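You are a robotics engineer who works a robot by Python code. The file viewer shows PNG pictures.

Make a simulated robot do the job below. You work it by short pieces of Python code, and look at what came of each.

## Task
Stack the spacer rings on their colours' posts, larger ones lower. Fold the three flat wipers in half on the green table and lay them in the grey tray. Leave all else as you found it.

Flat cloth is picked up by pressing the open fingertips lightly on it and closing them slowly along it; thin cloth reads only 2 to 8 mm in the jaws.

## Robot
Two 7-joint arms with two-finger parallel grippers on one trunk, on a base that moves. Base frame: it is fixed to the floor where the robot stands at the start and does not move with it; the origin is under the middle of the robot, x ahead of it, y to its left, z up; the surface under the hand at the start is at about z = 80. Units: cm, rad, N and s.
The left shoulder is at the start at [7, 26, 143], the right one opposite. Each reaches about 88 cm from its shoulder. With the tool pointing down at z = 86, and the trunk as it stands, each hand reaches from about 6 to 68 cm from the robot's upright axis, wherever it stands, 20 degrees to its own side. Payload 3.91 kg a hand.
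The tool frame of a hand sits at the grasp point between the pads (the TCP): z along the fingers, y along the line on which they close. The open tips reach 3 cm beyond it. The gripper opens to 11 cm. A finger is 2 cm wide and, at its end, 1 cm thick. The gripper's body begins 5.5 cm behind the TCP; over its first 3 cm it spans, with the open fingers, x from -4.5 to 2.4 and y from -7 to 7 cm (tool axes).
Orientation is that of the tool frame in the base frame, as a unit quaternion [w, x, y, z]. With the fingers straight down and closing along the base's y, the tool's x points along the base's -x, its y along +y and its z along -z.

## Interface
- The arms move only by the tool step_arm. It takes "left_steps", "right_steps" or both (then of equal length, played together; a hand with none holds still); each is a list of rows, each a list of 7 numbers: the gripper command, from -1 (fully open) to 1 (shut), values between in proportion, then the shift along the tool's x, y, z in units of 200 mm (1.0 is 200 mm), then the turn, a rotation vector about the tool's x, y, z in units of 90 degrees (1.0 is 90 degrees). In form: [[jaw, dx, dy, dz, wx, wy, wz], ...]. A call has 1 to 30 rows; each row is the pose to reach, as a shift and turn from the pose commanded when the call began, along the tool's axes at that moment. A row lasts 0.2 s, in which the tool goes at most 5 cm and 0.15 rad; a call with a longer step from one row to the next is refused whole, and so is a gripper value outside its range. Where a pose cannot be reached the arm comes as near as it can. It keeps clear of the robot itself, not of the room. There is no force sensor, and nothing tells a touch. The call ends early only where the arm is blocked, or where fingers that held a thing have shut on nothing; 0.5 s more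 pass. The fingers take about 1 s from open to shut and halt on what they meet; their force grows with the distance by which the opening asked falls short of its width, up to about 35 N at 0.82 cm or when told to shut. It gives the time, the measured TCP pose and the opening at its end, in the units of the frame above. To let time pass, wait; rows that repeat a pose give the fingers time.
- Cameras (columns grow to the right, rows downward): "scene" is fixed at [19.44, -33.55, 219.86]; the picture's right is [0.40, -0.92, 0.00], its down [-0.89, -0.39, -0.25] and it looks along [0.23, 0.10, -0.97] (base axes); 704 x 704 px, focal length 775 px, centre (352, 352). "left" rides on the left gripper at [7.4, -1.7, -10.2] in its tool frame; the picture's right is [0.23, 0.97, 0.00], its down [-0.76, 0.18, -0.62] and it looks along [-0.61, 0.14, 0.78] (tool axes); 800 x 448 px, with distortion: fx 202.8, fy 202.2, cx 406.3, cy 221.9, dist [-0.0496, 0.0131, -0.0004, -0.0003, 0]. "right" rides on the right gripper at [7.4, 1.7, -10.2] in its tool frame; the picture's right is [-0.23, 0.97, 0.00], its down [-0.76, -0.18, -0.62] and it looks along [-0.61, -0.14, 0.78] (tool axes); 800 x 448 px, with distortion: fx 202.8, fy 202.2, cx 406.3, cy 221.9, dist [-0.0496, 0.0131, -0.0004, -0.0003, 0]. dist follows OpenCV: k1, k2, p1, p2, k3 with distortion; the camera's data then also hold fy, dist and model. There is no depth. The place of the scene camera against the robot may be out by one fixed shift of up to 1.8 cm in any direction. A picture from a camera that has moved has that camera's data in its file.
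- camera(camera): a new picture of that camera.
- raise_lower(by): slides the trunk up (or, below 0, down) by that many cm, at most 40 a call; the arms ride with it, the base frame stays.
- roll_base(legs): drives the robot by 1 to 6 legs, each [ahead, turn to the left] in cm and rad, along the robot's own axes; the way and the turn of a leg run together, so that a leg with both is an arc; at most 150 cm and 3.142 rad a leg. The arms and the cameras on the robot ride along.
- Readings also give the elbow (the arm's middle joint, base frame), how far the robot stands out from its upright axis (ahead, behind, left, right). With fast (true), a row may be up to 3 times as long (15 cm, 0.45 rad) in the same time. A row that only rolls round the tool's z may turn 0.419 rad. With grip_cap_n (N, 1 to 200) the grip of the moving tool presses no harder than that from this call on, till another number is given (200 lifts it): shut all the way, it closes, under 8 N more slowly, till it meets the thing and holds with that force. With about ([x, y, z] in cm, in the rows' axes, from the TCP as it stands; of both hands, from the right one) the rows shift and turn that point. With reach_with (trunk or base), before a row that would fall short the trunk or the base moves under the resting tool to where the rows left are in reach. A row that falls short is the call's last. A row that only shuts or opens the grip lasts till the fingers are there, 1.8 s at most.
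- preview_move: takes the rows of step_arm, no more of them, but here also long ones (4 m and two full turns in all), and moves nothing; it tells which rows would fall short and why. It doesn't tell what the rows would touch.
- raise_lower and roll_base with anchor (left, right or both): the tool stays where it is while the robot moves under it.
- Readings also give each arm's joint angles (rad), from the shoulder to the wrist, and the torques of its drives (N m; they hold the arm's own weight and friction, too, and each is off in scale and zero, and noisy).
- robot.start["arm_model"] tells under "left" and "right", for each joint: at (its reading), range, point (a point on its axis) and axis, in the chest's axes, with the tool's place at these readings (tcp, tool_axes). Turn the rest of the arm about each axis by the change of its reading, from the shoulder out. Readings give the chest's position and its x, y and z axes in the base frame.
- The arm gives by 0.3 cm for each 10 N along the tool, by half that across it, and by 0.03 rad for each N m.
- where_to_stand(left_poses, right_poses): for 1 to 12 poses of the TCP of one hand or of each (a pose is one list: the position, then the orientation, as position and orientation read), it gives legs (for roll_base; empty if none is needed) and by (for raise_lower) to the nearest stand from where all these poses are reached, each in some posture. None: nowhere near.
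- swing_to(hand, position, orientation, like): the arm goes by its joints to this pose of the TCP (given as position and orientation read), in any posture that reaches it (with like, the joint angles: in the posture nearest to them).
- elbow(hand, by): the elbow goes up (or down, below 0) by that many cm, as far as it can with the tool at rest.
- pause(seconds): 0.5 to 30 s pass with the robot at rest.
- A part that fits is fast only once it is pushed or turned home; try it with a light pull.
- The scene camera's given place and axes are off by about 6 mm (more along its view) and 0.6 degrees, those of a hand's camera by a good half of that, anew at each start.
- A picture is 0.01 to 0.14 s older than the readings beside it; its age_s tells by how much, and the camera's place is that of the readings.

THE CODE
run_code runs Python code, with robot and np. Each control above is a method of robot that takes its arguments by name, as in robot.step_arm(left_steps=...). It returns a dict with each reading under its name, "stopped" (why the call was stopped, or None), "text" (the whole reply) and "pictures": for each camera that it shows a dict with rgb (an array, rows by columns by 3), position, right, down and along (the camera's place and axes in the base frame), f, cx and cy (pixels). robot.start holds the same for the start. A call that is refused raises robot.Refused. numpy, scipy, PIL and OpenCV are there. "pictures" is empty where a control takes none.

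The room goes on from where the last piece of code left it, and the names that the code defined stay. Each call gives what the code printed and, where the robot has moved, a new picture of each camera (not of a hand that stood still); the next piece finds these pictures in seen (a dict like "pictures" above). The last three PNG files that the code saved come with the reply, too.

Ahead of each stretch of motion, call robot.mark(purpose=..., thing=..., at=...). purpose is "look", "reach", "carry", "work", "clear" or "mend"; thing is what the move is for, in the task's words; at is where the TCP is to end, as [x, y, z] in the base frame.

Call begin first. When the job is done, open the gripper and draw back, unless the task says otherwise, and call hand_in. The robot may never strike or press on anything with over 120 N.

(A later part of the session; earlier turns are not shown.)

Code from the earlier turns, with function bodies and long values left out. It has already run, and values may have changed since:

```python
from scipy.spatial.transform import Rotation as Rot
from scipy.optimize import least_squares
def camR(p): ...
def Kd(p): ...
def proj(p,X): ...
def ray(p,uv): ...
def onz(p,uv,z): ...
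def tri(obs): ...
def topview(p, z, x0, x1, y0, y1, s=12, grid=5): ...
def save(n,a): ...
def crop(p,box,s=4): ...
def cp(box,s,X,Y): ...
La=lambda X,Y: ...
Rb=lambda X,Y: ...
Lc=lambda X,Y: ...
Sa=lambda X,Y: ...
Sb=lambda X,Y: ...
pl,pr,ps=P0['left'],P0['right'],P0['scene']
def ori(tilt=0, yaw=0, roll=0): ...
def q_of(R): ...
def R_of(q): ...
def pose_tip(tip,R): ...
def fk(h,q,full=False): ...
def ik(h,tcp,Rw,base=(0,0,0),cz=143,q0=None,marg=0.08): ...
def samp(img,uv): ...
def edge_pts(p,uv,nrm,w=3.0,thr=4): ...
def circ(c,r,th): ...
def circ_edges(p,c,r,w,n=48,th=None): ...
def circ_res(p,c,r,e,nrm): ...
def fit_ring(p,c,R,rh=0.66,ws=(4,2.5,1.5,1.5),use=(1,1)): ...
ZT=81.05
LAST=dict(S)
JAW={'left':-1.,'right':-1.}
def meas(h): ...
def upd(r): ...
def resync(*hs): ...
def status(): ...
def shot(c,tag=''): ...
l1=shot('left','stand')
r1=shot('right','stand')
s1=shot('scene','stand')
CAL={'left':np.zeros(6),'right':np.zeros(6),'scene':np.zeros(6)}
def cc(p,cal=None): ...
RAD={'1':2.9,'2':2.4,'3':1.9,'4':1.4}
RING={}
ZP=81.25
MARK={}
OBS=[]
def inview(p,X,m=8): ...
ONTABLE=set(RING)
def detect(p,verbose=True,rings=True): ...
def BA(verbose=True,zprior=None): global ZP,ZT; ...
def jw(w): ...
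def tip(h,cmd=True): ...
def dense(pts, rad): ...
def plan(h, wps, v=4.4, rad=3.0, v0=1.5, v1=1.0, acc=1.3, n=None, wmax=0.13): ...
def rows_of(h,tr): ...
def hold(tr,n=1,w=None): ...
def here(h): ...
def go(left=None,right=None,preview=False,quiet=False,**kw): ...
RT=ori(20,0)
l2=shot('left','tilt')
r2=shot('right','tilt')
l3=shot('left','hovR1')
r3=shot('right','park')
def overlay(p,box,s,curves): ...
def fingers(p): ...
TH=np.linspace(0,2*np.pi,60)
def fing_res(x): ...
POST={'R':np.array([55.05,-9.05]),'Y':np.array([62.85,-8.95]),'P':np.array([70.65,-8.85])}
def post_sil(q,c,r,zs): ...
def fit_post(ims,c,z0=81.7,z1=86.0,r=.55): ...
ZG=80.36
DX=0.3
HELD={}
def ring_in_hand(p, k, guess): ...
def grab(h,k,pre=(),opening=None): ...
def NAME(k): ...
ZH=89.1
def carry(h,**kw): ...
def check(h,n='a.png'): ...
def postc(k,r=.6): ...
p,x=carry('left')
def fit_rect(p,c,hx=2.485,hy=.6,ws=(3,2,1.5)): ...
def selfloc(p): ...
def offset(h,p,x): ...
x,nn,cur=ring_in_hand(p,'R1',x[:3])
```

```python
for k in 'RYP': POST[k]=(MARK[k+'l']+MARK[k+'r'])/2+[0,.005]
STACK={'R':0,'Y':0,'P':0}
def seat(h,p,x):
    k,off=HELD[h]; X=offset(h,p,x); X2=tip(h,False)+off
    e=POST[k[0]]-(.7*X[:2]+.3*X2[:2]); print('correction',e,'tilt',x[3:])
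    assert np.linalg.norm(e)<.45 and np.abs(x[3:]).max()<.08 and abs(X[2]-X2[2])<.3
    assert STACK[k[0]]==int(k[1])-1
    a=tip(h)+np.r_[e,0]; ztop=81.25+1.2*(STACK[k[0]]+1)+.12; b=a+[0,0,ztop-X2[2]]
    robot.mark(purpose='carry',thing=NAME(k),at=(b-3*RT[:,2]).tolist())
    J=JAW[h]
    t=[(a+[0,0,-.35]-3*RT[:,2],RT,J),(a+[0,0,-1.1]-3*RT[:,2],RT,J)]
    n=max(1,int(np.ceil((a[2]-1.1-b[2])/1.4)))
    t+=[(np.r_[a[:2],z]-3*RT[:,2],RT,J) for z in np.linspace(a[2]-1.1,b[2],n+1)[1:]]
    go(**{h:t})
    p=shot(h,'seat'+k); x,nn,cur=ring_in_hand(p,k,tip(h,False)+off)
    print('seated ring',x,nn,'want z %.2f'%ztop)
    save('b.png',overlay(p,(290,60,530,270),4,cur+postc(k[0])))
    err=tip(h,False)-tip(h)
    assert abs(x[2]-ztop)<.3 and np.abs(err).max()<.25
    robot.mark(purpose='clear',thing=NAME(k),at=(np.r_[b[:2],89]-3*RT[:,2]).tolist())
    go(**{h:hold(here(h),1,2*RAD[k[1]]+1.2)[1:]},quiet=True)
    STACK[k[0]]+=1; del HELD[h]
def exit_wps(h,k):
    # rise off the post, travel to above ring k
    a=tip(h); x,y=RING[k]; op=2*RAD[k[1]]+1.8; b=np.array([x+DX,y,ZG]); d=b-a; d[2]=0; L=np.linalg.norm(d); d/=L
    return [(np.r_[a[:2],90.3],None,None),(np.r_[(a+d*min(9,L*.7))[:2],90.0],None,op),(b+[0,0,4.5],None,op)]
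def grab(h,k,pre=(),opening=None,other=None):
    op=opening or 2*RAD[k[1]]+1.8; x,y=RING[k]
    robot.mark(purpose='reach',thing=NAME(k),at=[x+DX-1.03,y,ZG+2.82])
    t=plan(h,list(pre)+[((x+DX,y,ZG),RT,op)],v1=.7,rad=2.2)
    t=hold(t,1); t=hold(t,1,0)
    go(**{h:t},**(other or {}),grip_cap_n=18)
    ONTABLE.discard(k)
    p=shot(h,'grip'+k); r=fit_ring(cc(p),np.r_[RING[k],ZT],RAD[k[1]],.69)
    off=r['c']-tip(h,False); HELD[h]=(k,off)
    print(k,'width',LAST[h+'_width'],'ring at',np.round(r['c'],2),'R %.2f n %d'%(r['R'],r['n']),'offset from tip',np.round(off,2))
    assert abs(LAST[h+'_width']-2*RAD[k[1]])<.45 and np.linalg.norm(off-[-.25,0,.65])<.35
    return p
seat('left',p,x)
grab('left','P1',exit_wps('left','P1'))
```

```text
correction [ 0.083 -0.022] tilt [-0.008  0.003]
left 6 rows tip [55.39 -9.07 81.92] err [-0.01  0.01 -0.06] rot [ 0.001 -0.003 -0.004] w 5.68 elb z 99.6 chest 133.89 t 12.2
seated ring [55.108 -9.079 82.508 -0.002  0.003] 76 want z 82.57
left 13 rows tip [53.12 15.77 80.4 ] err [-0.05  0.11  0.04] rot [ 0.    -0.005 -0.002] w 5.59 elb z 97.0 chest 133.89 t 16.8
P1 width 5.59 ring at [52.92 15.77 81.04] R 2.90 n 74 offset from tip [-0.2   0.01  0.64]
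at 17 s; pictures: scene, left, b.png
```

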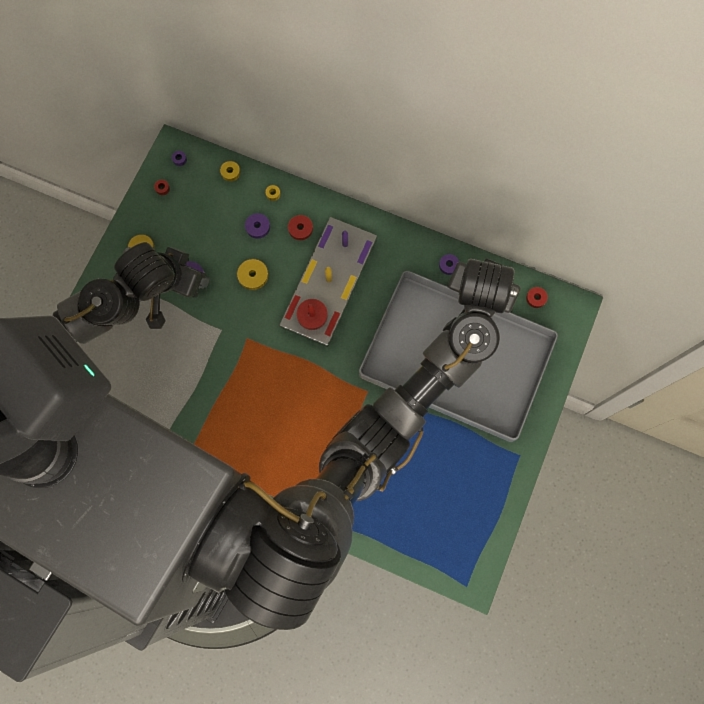

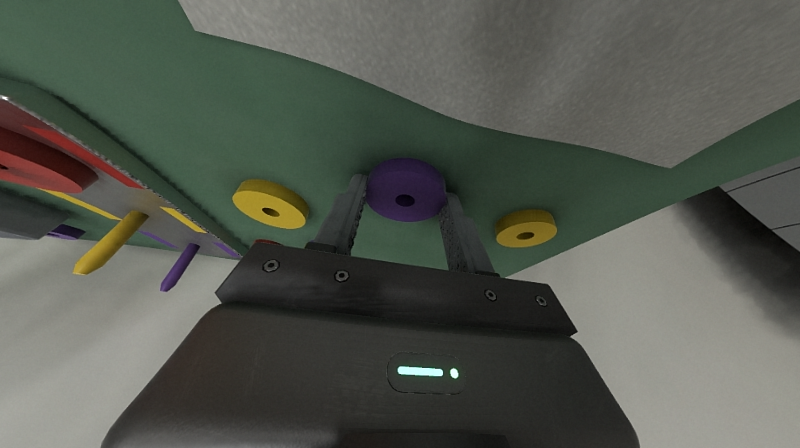

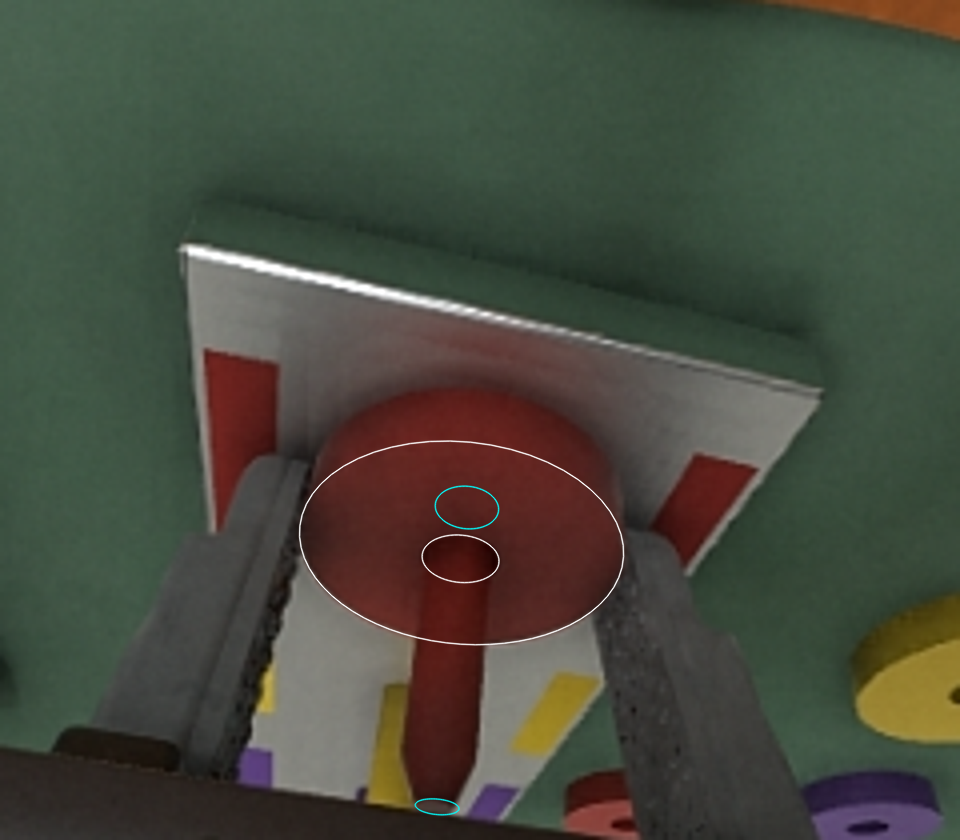

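```python
p,x=carry('left'); print(offset('left',p,x),POST['P'])
```

```text
left 10 rows tip [70.87 -8.86 88.5 ] err [-0.03  0.02  0.05] rot [-0.002 -0.003 -0.   ] w 5.57 elb z 105.3 chest 133.89 t 19.3
ring [70.625 -8.862 89.155 -0.002 -0.002] n 88 minus post [-0.07  0.01]
left overP1 P2(+0.05,-0.06,R-0.01) P3(+0.05,-0.07,R+0.00) P4(+0.02,-0.17,R-0.01) R2(+0.05,-0.04,R-0.00) R4(+0.05,-0.14,R-0.02) Y3(+0.03,-0.11,R-0.00) Y4(+0.04,-0.07,R-0.01) Pl(+0.06,-0.05) Pr(+0.05,-0.02)
[70.572 -8.832 89.155] [70.698 -8.868]
at 19 s; pictures: scene, left, a.png
```

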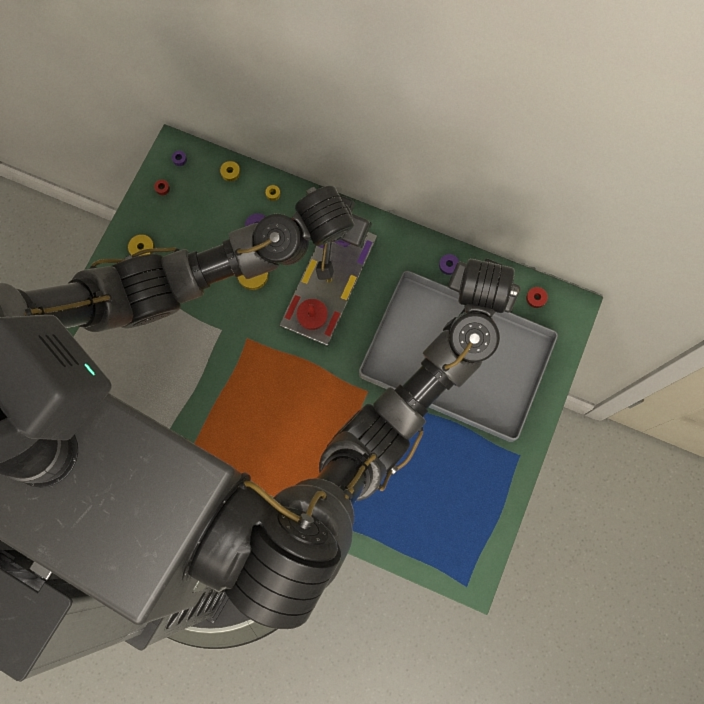

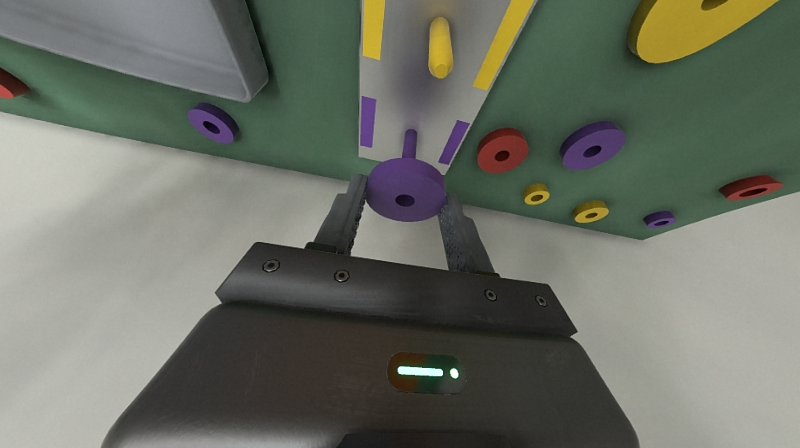

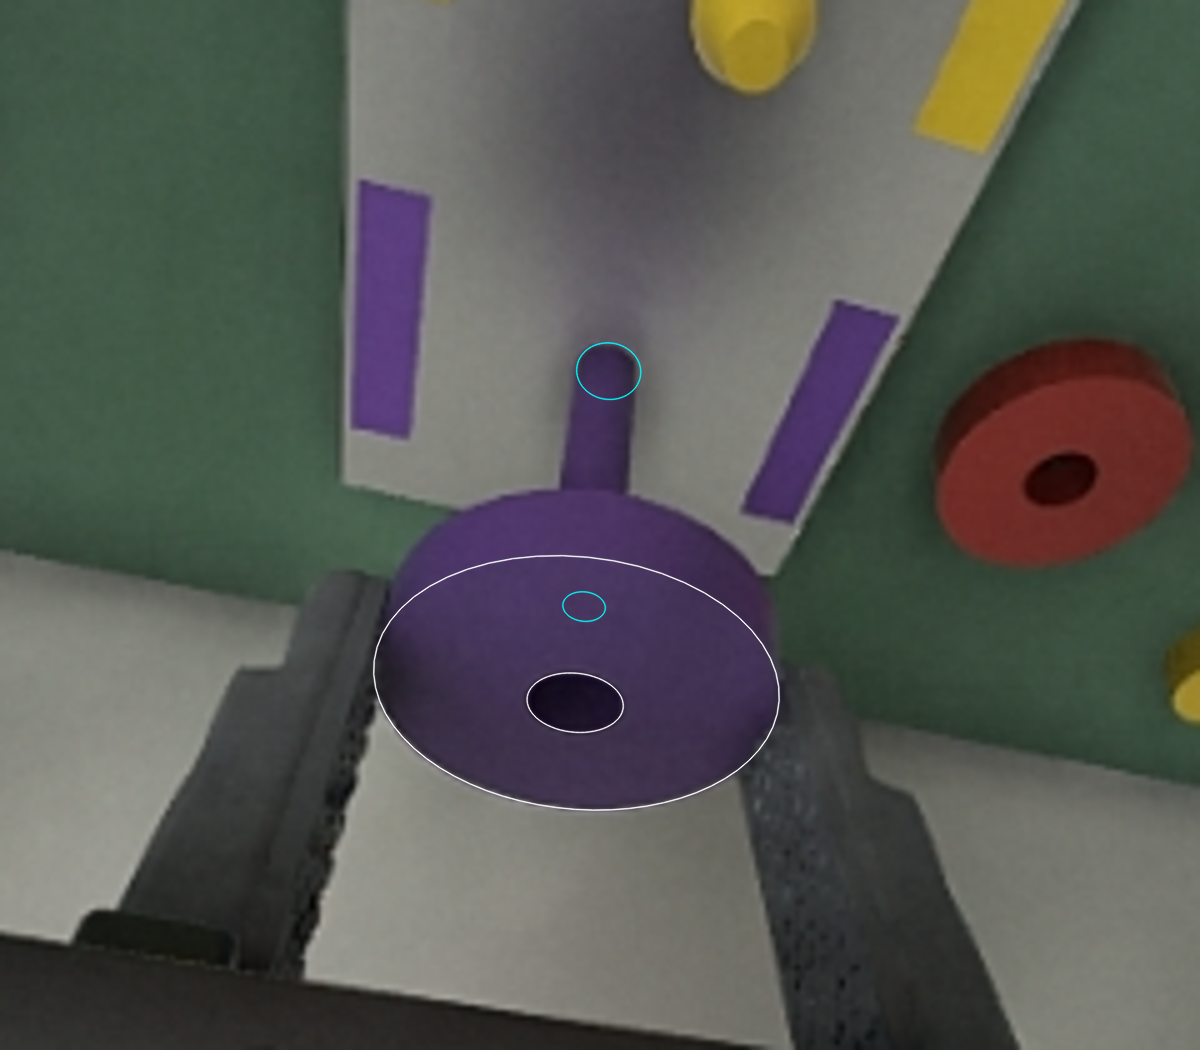

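```python
seat('left',p,x)
grab('left','P2',exit_wps('left','P2'))
p,x=carry('left'); print(offset('left',p,x),POST['P'])
```

```text
correction [ 0.097 -0.03 ] tilt [-0.002 -0.002]
left 6 rows tip [71.02 -8.96 81.89] err [ 0.03 -0.06  0.01] rot [-0.002 -0.003  0.002] w 5.57 elb z 105.1 chest 133.89 t 20.8
seated ring [70.798 -8.962 82.514 -0.003 -0.003] 79 want z 82.57
left 11 rows tip [67.85  8.42 80.39] err [-0.02 -0.01  0.03] rot [ 0.002 -0.005 -0.002] w 4.7 elb z 98.6 chest 133.89 t 25.2
P2 width 4.7 ring at [67.63  8.43 81.04] R 2.40 n 90 offset from tip [-0.22  0.01  0.65]
left 8 rows tip [70.9  -8.86 88.49] err [-0.01  0.02  0.04] rot [-0.002  0.001 -0.002] w 4.7 elb z 105.3 chest 133.89 t 27.3
ring [70.71  -8.832 89.139 -0.007  0.005] n 92 minus post [0.01 0.04]
left overP2 P3(+0.05,-0.06,R+0.00) P4(+0.04,-0.12,R-0.00) R2(+0.05,-0.02,R-0.00) R4(+0.06,-0.10,R-0.01) Y3(+0.04,-0.08,R-0.00) Y4(+0.05,-0.05,R+0.00) Pl(+0.06,-0.03) Pr(+0.05,-0.01)
[70.659 -8.818 89.131] [70.698 -8.868]
at 27 s; pictures: scene, left, b.png, a.png
```

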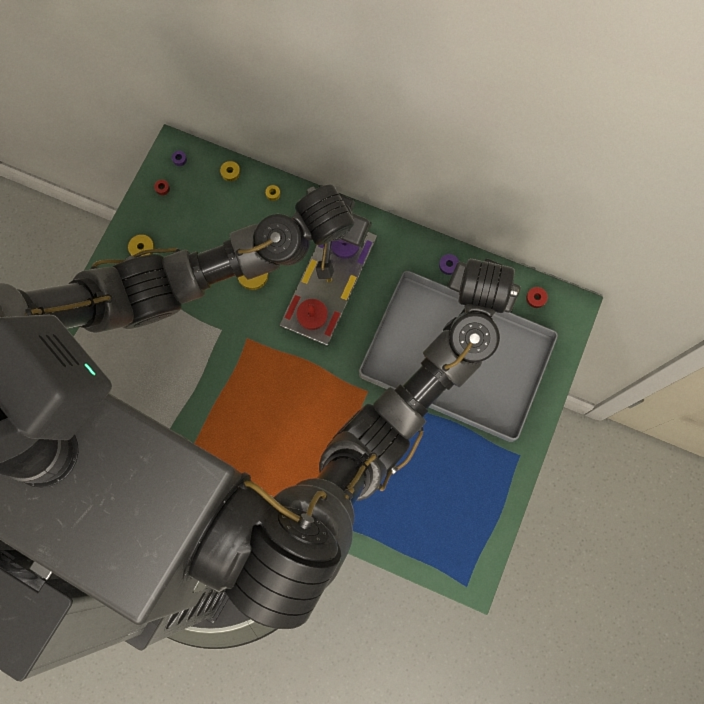

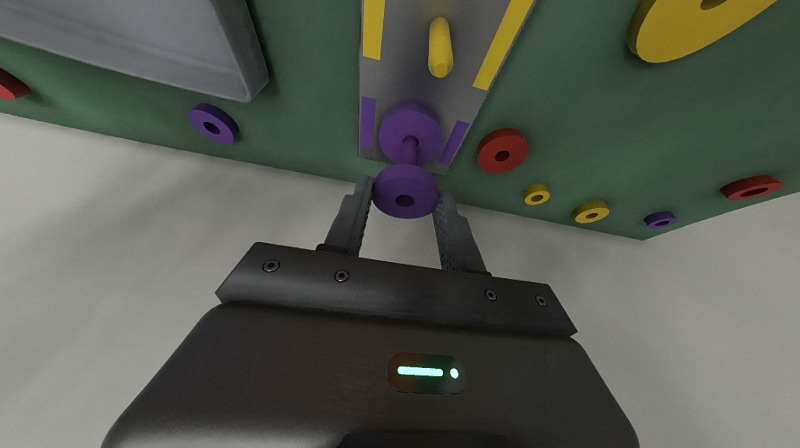

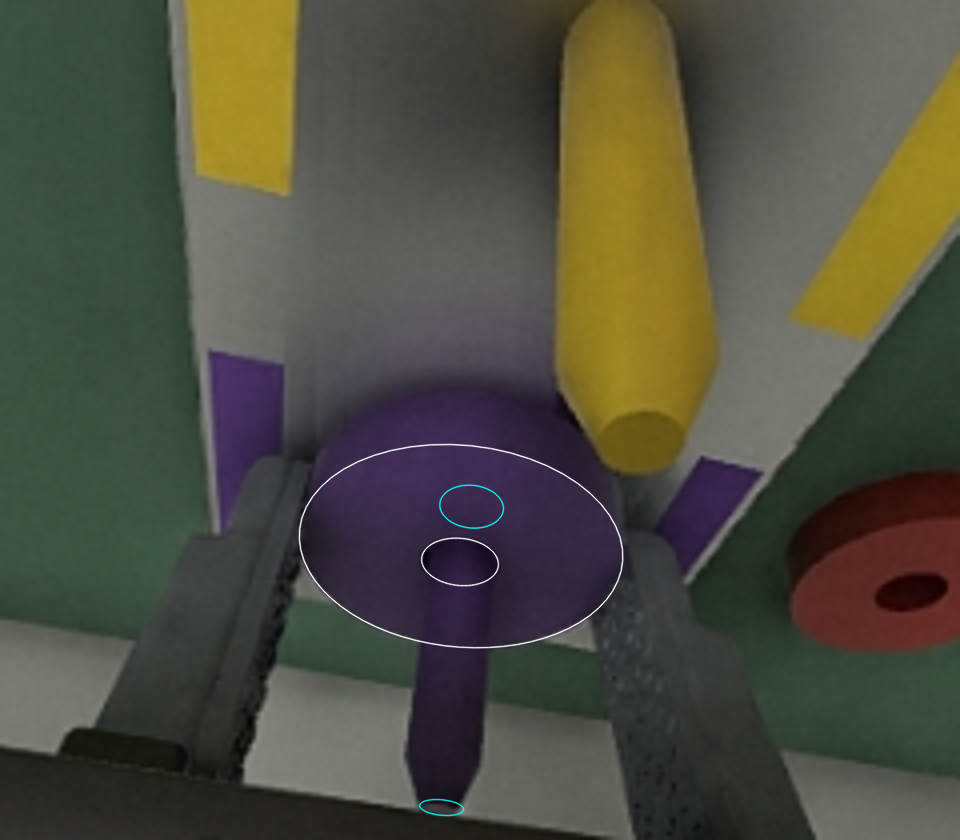

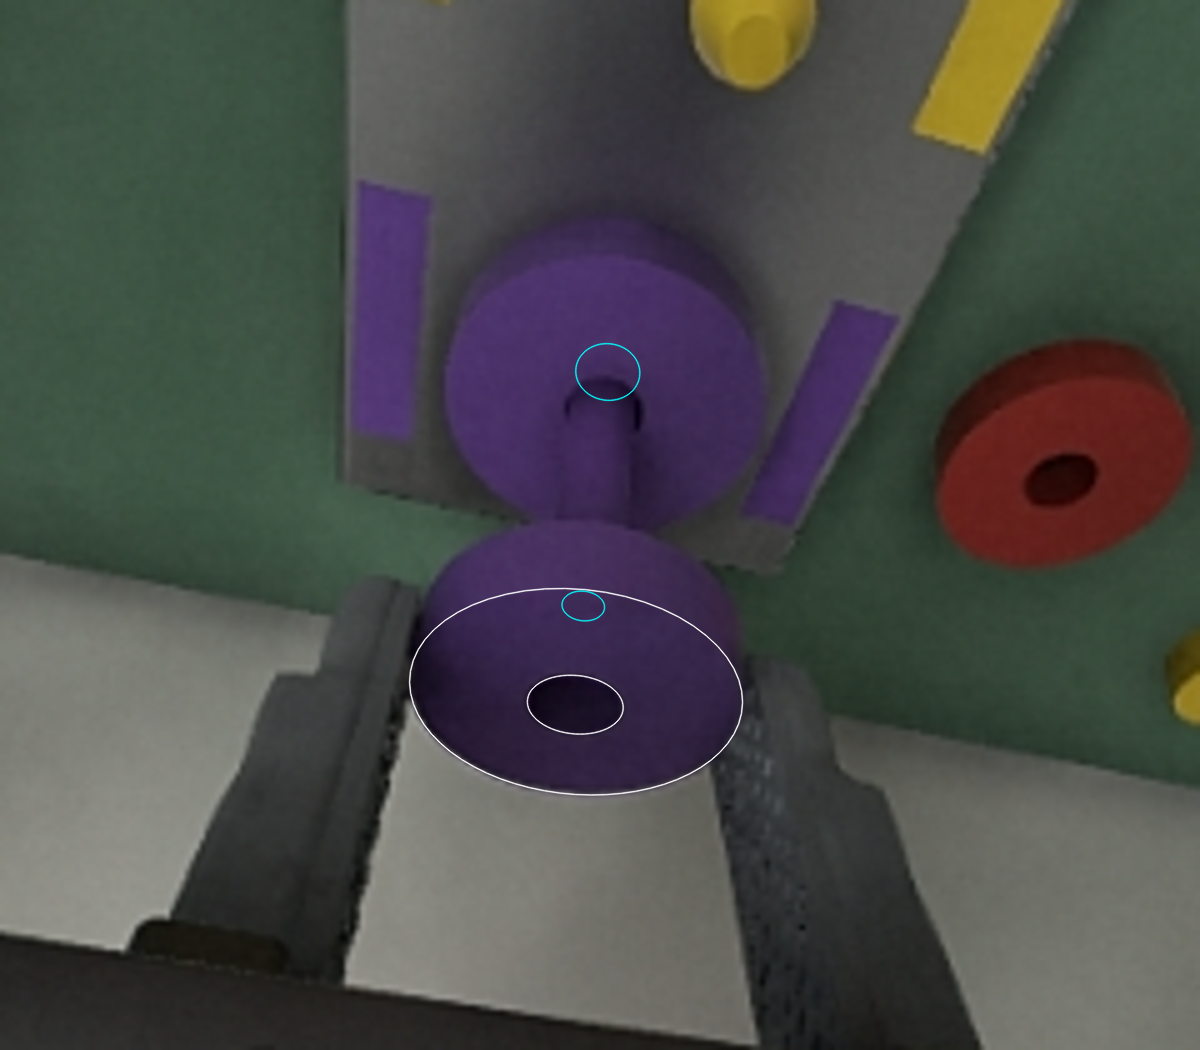

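```python
def carry(h,other=None,**kw):
    k,off=HELD[h]; a=tip(h); b=np.r_[POST[k[0]],ZH]-off
    robot.mark(purpose='carry',thing=NAME(k),at=(b-3*RT[:,2]).tolist())
    d=b-a; d[2]=0; L=np.linalg.norm(d); d/=L
    wps=[(a+[0,0,4.5],None,None),(np.r_[(a+d*max(L-14,min(2.,L*.2)))[:2],b[2]+1.3],None,None),(b+[0,0,1.3],None,None),(b,None,None)]
    go(**{h:plan(h,wps,rad=2.5,v1=.7)},**(other or {}),**kw)
    p,x=check(h); print('aligned',offset(h,p,x)[:2]-POST[k[0]]); return p,x
def exit_wps(h,k,op=None):
    a=tip(h); x,y=RING[k]; op=op or 2*RAD[k[1]]+1.8; b=np.array([x+DX,y,ZG]); d=b-a; d[2]=0; L=np.linalg.norm(d); d/=L
    return [(np.r_[a[:2],90.3],None,None),(np.r_[(a+d*min(11,L*.8))[:2],90.0],None,op),(b+[0,0,4.5],None,op)]
seat('left',p,x)
grab('left','R2',exit_wps('left','R2',6.0),opening=6.0)
p,x=carry('left')
```

```text
correction [ 0.032 -0.041] tilt [-0.007  0.005]
left 6 rows tip [70.98 -8.97 83.11] err [ 0.03 -0.06  0.03] rot [-0.004  0.001 -0.003] w 4.7 elb z 105.1 chest 133.89 t 28.9
seated ring [70.77  -8.956 83.754 -0.008  0.004] 68 want z 83.77
left 10 rows tip [70.93  0.62 80.37] err [0.01 0.   0.01] rot [-0.002 -0.001 -0.002] w 4.7 elb z 101.3 chest 133.89 t 32.4
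R2 width 4.7 ring at [70.7   0.64 81.04] R 2.40 n 92 offset from tip [-0.22  0.02  0.67]
left 8 rows tip [55.3  -9.07 88.35] err [-0.06  0.   -0.08] rot [-0.002 -0.001 -0.   ] w 4.7 elb z 100.5 chest 133.93 t 34.4
ring [55.084 -9.05  89.017 -0.004 -0.   ] n 94 minus post [-0.05  0.  ]
left overR2 P3(-0.00,-0.09,R-0.05) R3(-0.03,-0.10,R-0.02) Y1(+0.01,-0.05,R-0.01) Y2(+0.03,-0.11,R-0.01) Y3(-0.07,-0.18,R-0.03) Rl(+0.01,-0.05) Rr(+0.00,-0.04)
aligned [-0.061  0.036]
at 34 s; pictures: scene, left, b.png, a.png
```

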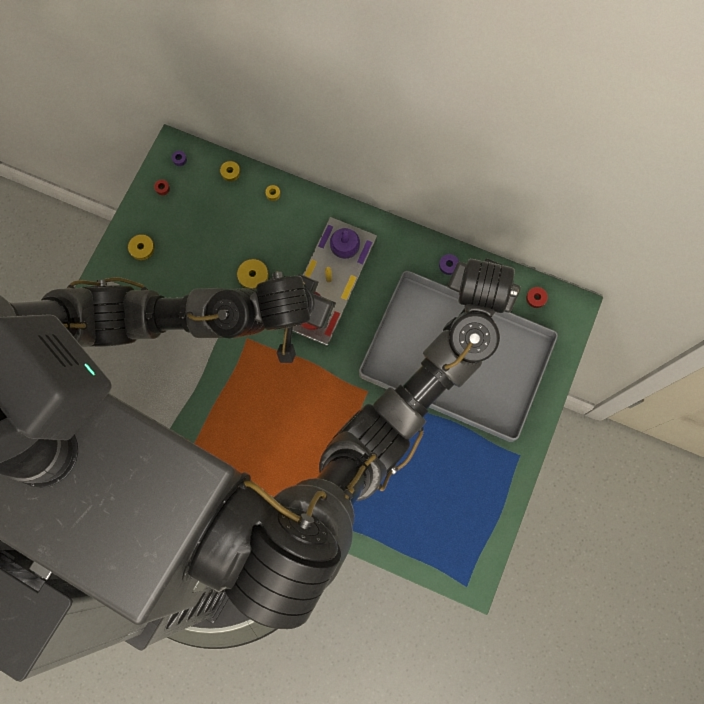

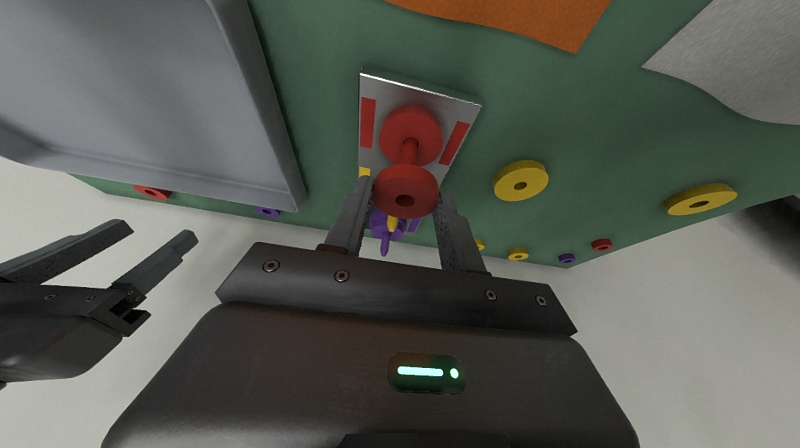

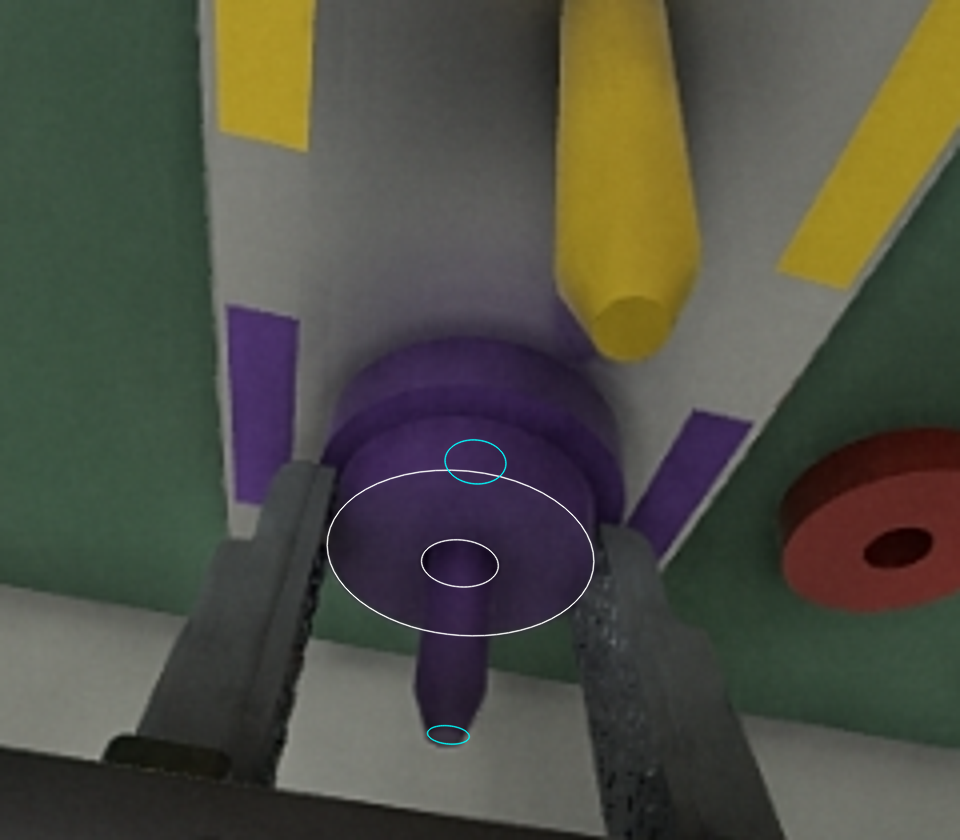

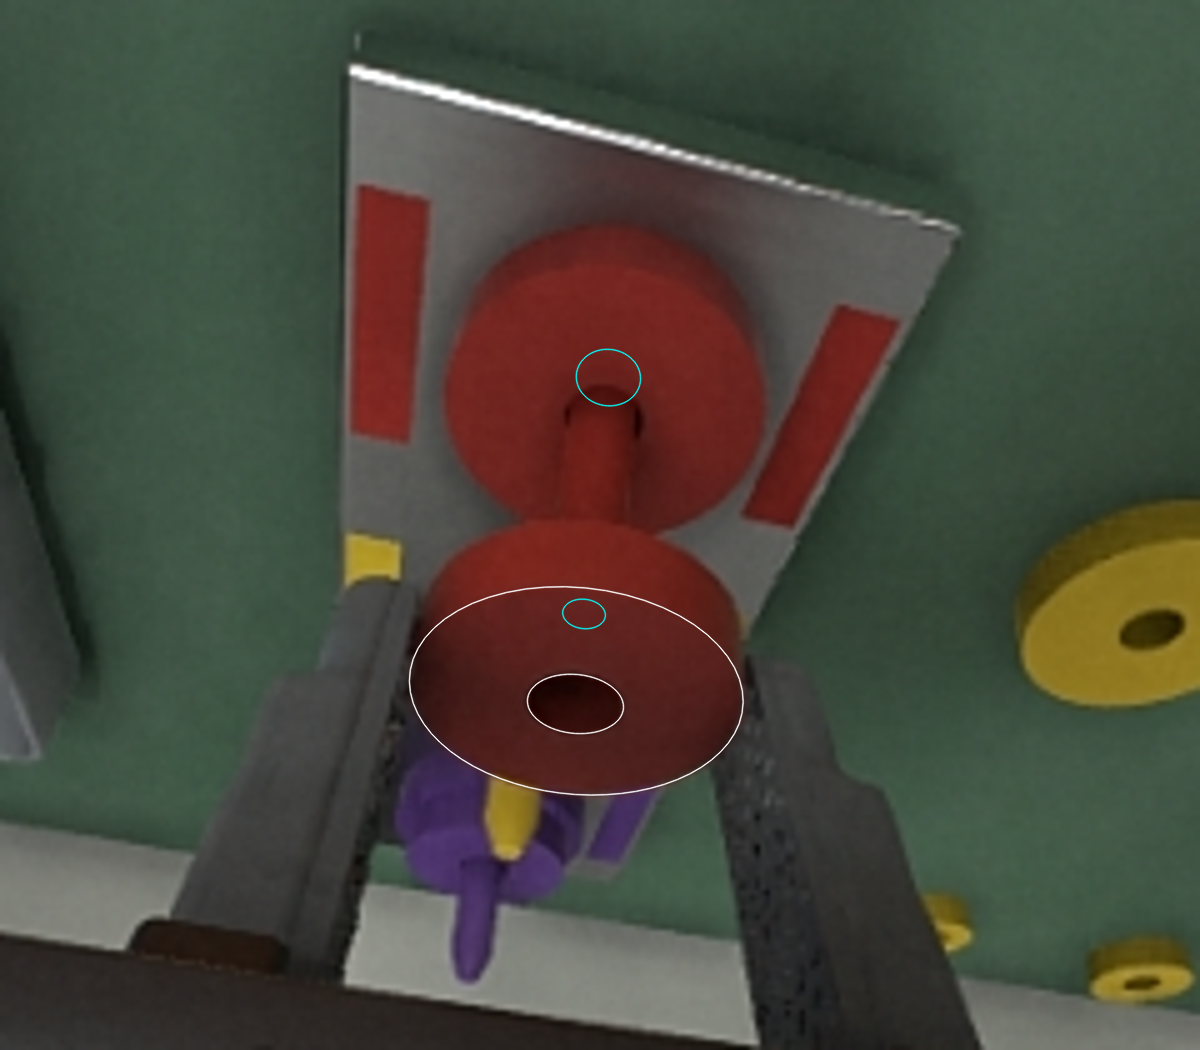

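```python
seat('left',p,x)
grab('left','Y1',exit_wps('left','Y1'))
p,x=carry('left')
```

```text
correction [ 0.061 -0.026] tilt [-0.004 -0.   ]
left 5 rows tip [55.43 -9.06 83.1 ] err [ 0.01  0.04 -0.09] rot [-0.002  0.001 -0.002] w 4.7 elb z 99.8 chest 133.93 t 35.8
seated ring [55.172 -9.057 83.78  -0.002  0.003] 73 want z 83.77
left 11 rows tip [58.45  4.9  80.37] err [-0.01 -0.03  0.01] rot [ 0.002 -0.003  0.002] w 5.7 elb z 97.6 chest 133.93 t 40.0
Y1 width 5.7 ring at [58.18  4.91 81.04] R 2.90 n 93 offset from tip [-0.27  0.02  0.66]
left 8 rows tip [63.19 -8.9  88.47] err [0.01 0.07 0.04] rot [ 0.001 -0.003  0.004] w 5.7 elb z 102.3 chest 133.93 t 42.1
ring [62.923 -8.883 89.14  -0.005  0.   ] n 98 minus post [0.01 0.07]
left overY1 P3(+0.03,-0.08,R-0.01) R3(+0.05,-0.15,R-0.01) R4(+0.01,-0.17,R-0.03) Y3(-0.00,-0.13,R-0.01) Y4(+0.03,-0.08,R+0.00) Yl(+0.04,-0.04) Yr(+0.02,-0.03)
aligned [-0.021  0.099]
at 42 s; pictures: scene, left, b.png, a.png
```

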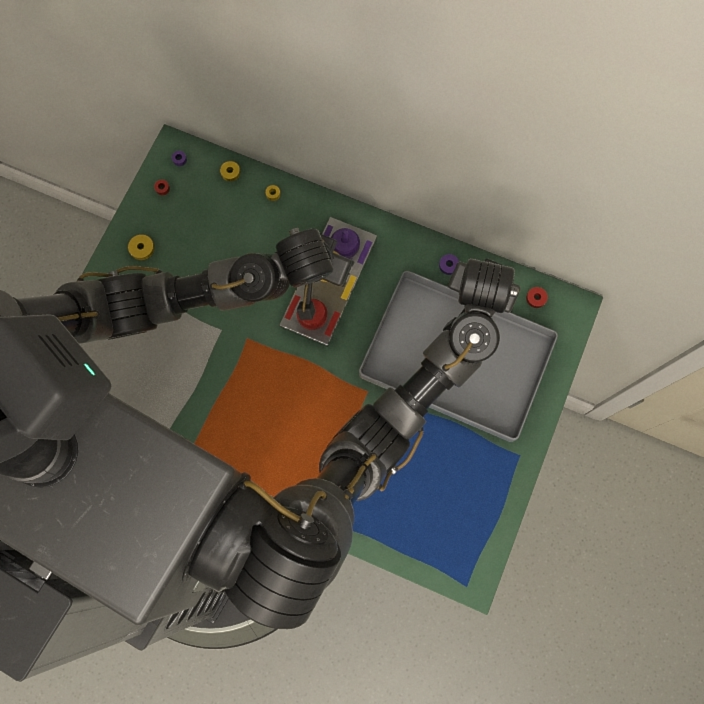

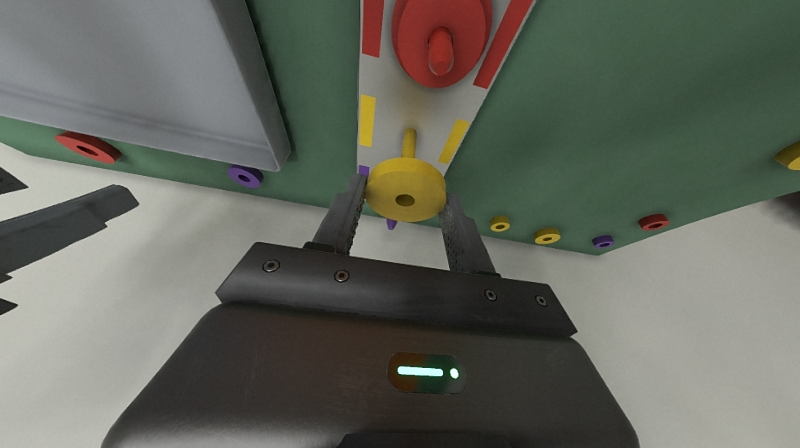

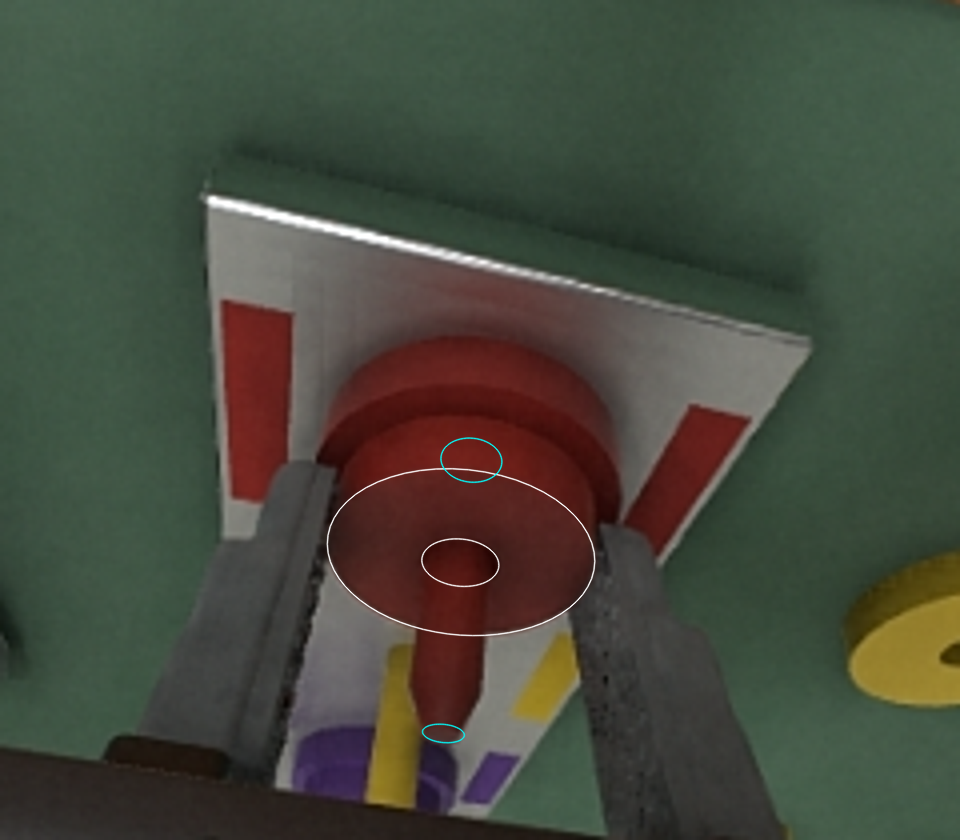

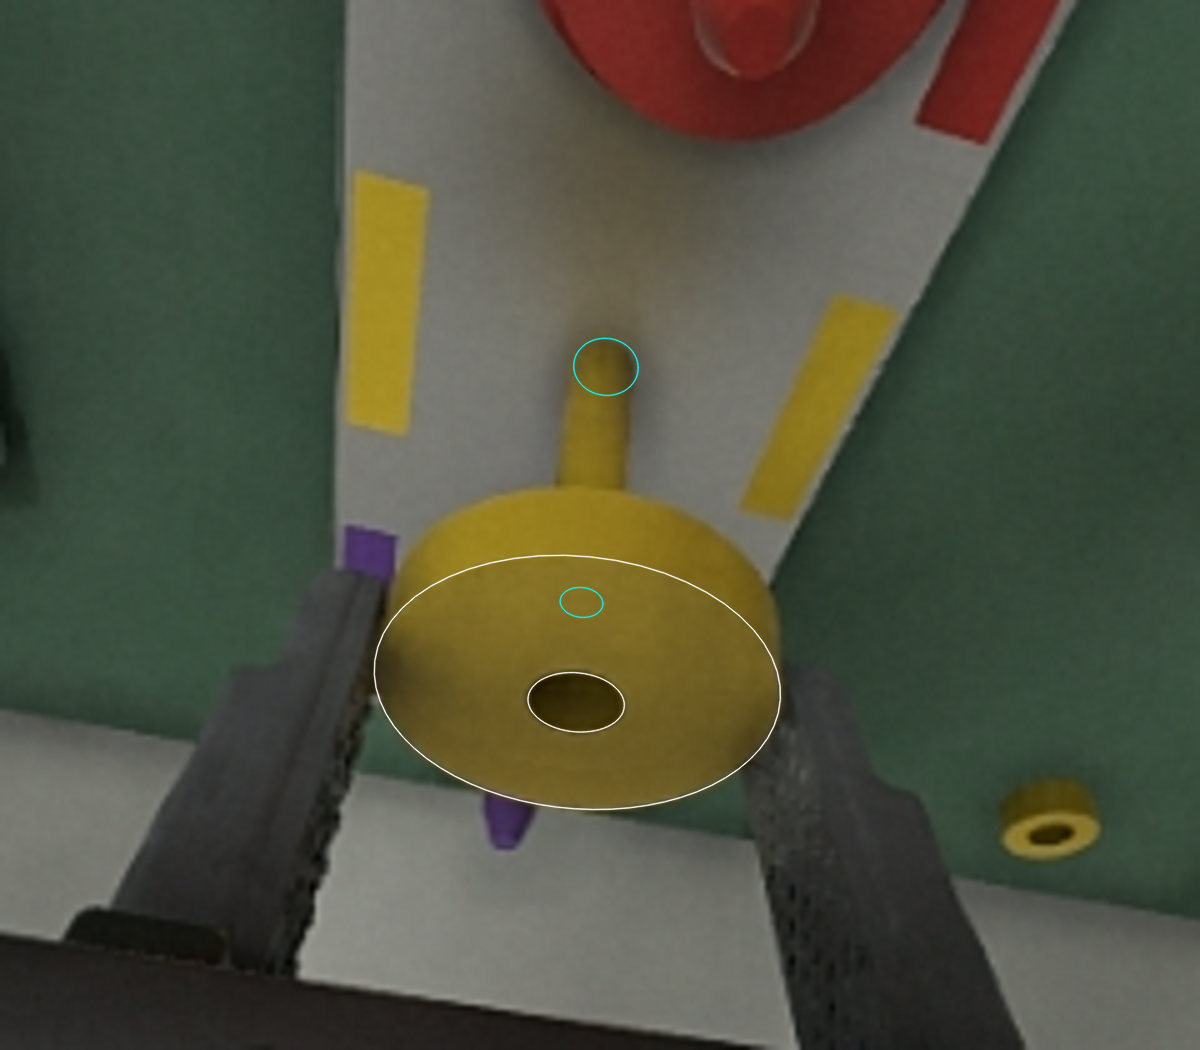

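```python
def seat(h,p,x):
    k,off=HELD[h]; X=offset(h,p,x); X2=tip(h,False)+off
    e=POST[k[0]]-(.6*X[:2]+.4*X2[:2])+.7*(tip(h,False)-tip(h))[:2]; print('correction',e,'tilt',x[3:])
    assert np.linalg.norm(e)<.45 and np.abs(x[3:]).max()<.08 and abs(X[2]-X2[2])<.3
    assert STACK[k[0]]==int(k[1])-1
    a=tip(h)+np.r_[e,0]; ztop=81.25+1.2*(STACK[k[0]]+1)+.12; b=np.r_[a[:2],ztop-off[2]]
    robot.mark(purpose='carry',thing=NAME(k),at=(b-3*RT[:,2]).tolist())
    J=JAW[h]
    t=[(a+[0,0,-.35]-3*RT[:,2],RT,J),(a+[0,0,-1.1]-3*RT[:,2],RT,J)]
    n=max(1,int(np.ceil((a[2]-1.1-b[2])/1.4)))
    t+=[(np.r_[a[:2],z]-3*RT[:,2],RT,J) for z in np.linspace(a[2]-1.1,b[2],n+1)[1:]]
    go(**{h:t})
    p=shot(h,'seat'+k); x,nn,cur=ring_in_hand(p,k,tip(h,False)+off)
    print('seated ring',x,nn,'want z %.2f'%ztop)
    save('b.png',overlay(p,(290,60,530,270),3,cur+postc(k[0])))
    err=tip(h,False)-tip(h)
    assert abs(x[2]-ztop)<.3 and np.abs(err).max()<.25
    robot.mark(purpose='clear',thing=NAME(k),at=(np.r_[b[:2],89]-3*RT[:,2]).tolist())
    go(**{h:hold(here(h),1,2*RAD[k[1]]+1.2)[1:]},quiet=True)
    STACK[k[0]]+=1; del HELD[h]
def reach_tr(h,k,pre,n=None):
    x,y=RING[k]; return plan(h,list(pre)+[((x+DX,y,ZG),RT,2*RAD[k[1]]+1.8)],v1=.7,rad=2.2,n=n)
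def note_grip(h,k):
    ONTABLE.discard(k)
    p=shot(h,'grip'+k); r=fit_ring(cc(p),np.r_[RING[k],ZT],RAD[k[1]],.69)
    off=r['c']-tip(h,False); HELD[h]=(k,off)
    print(k,'width',LAST[h+'_width'],'ring at',np.round(r['c'],2),'R %.2f n %d'%(r['R'],r['n']),'offset from tip',np.round(off,2))
    assert abs(LAST[h+'_width']-2*RAD[k[1]])<.45 and np.linalg.norm(off-[-.25,0,.65])<.35
seat('left',p,x)
tl=reach_tr('left','Y2',exit_wps('left','Y2'))
tr_=reach_tr('right','P3',[((RING['P3'][0]-.3,RING['P3'][1],86.5),None,5.6)],n=len(tl))
go(tl,tr_,preview=True)
robot.mark(purpose='reach',thing=NAME('Y2')+' and '+NAME('P3'),at=tr_[-1][0].tolist())
go(hold(hold(tl,1),1,0),hold(hold(tr_,1),1,0),grip_cap_n=18)
note_grip('left','Y2'); note_grip('right','P3')
p,x=carry('right')
```

```text
correction [ 0.015 -0.039] tilt [-0.005  0.   ]
left 6 rows tip [63.23 -9.03 81.86] err [ 0.03 -0.02 -0.04] rot [-0.001 -0.003  0.004] w 5.7 elb z 101.5 chest 133.93 t 43.9
seated ring [62.951 -9.02  82.516 -0.003  0.001] 83 want z 82.57
14 every row is in reach
left 16 rows tip [54.68 27.12 80.43] err [-0.06  0.06  0.07] rot [ 0.004 -0.007  0.001] w 4.68 elb z 96.1 chest 133.94 t 49.5
right 16 rows tip [ 75.53 -28.76  80.27] err [-0.09 -0.04 -0.09] rot [ 0.002  0.003 -0.002] w 3.7 elb z 104.1 chest 133.94 t 49.5
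Y2 width 4.68 ring at [54.59 27.15 81.04] R 2.41 n 91 offset from tip [-0.09  0.02  0.61]
P3 width 3.7 ring at [ 75.35 -28.7   81.04] R 1.90 n 86 offset from tip [-0.17  0.05  0.77]
right 8 rows tip [70.83 -8.93 88.22] err [-0.04 -0.02 -0.11] rot [0.002 0.001 0.   ] w 3.7 elb z 103.2 chest 133.93 t 51.7
ring [70.716 -8.882 88.944 -0.003 -0.002] n 101 minus post [ 0.02 -0.01]
right overP3 R3(+0.00,+0.01,R-0.02) Y3(+0.04,+0.08,R+0.00) Y4(+0.04,+0.07,R+0.01) Pl(+0.05,+0.04) Pr(+0.03,+0.04)
aligned [ 0.005 -0.053]
at 52 s; pictures: scene, right, left, b.png, a.png
```

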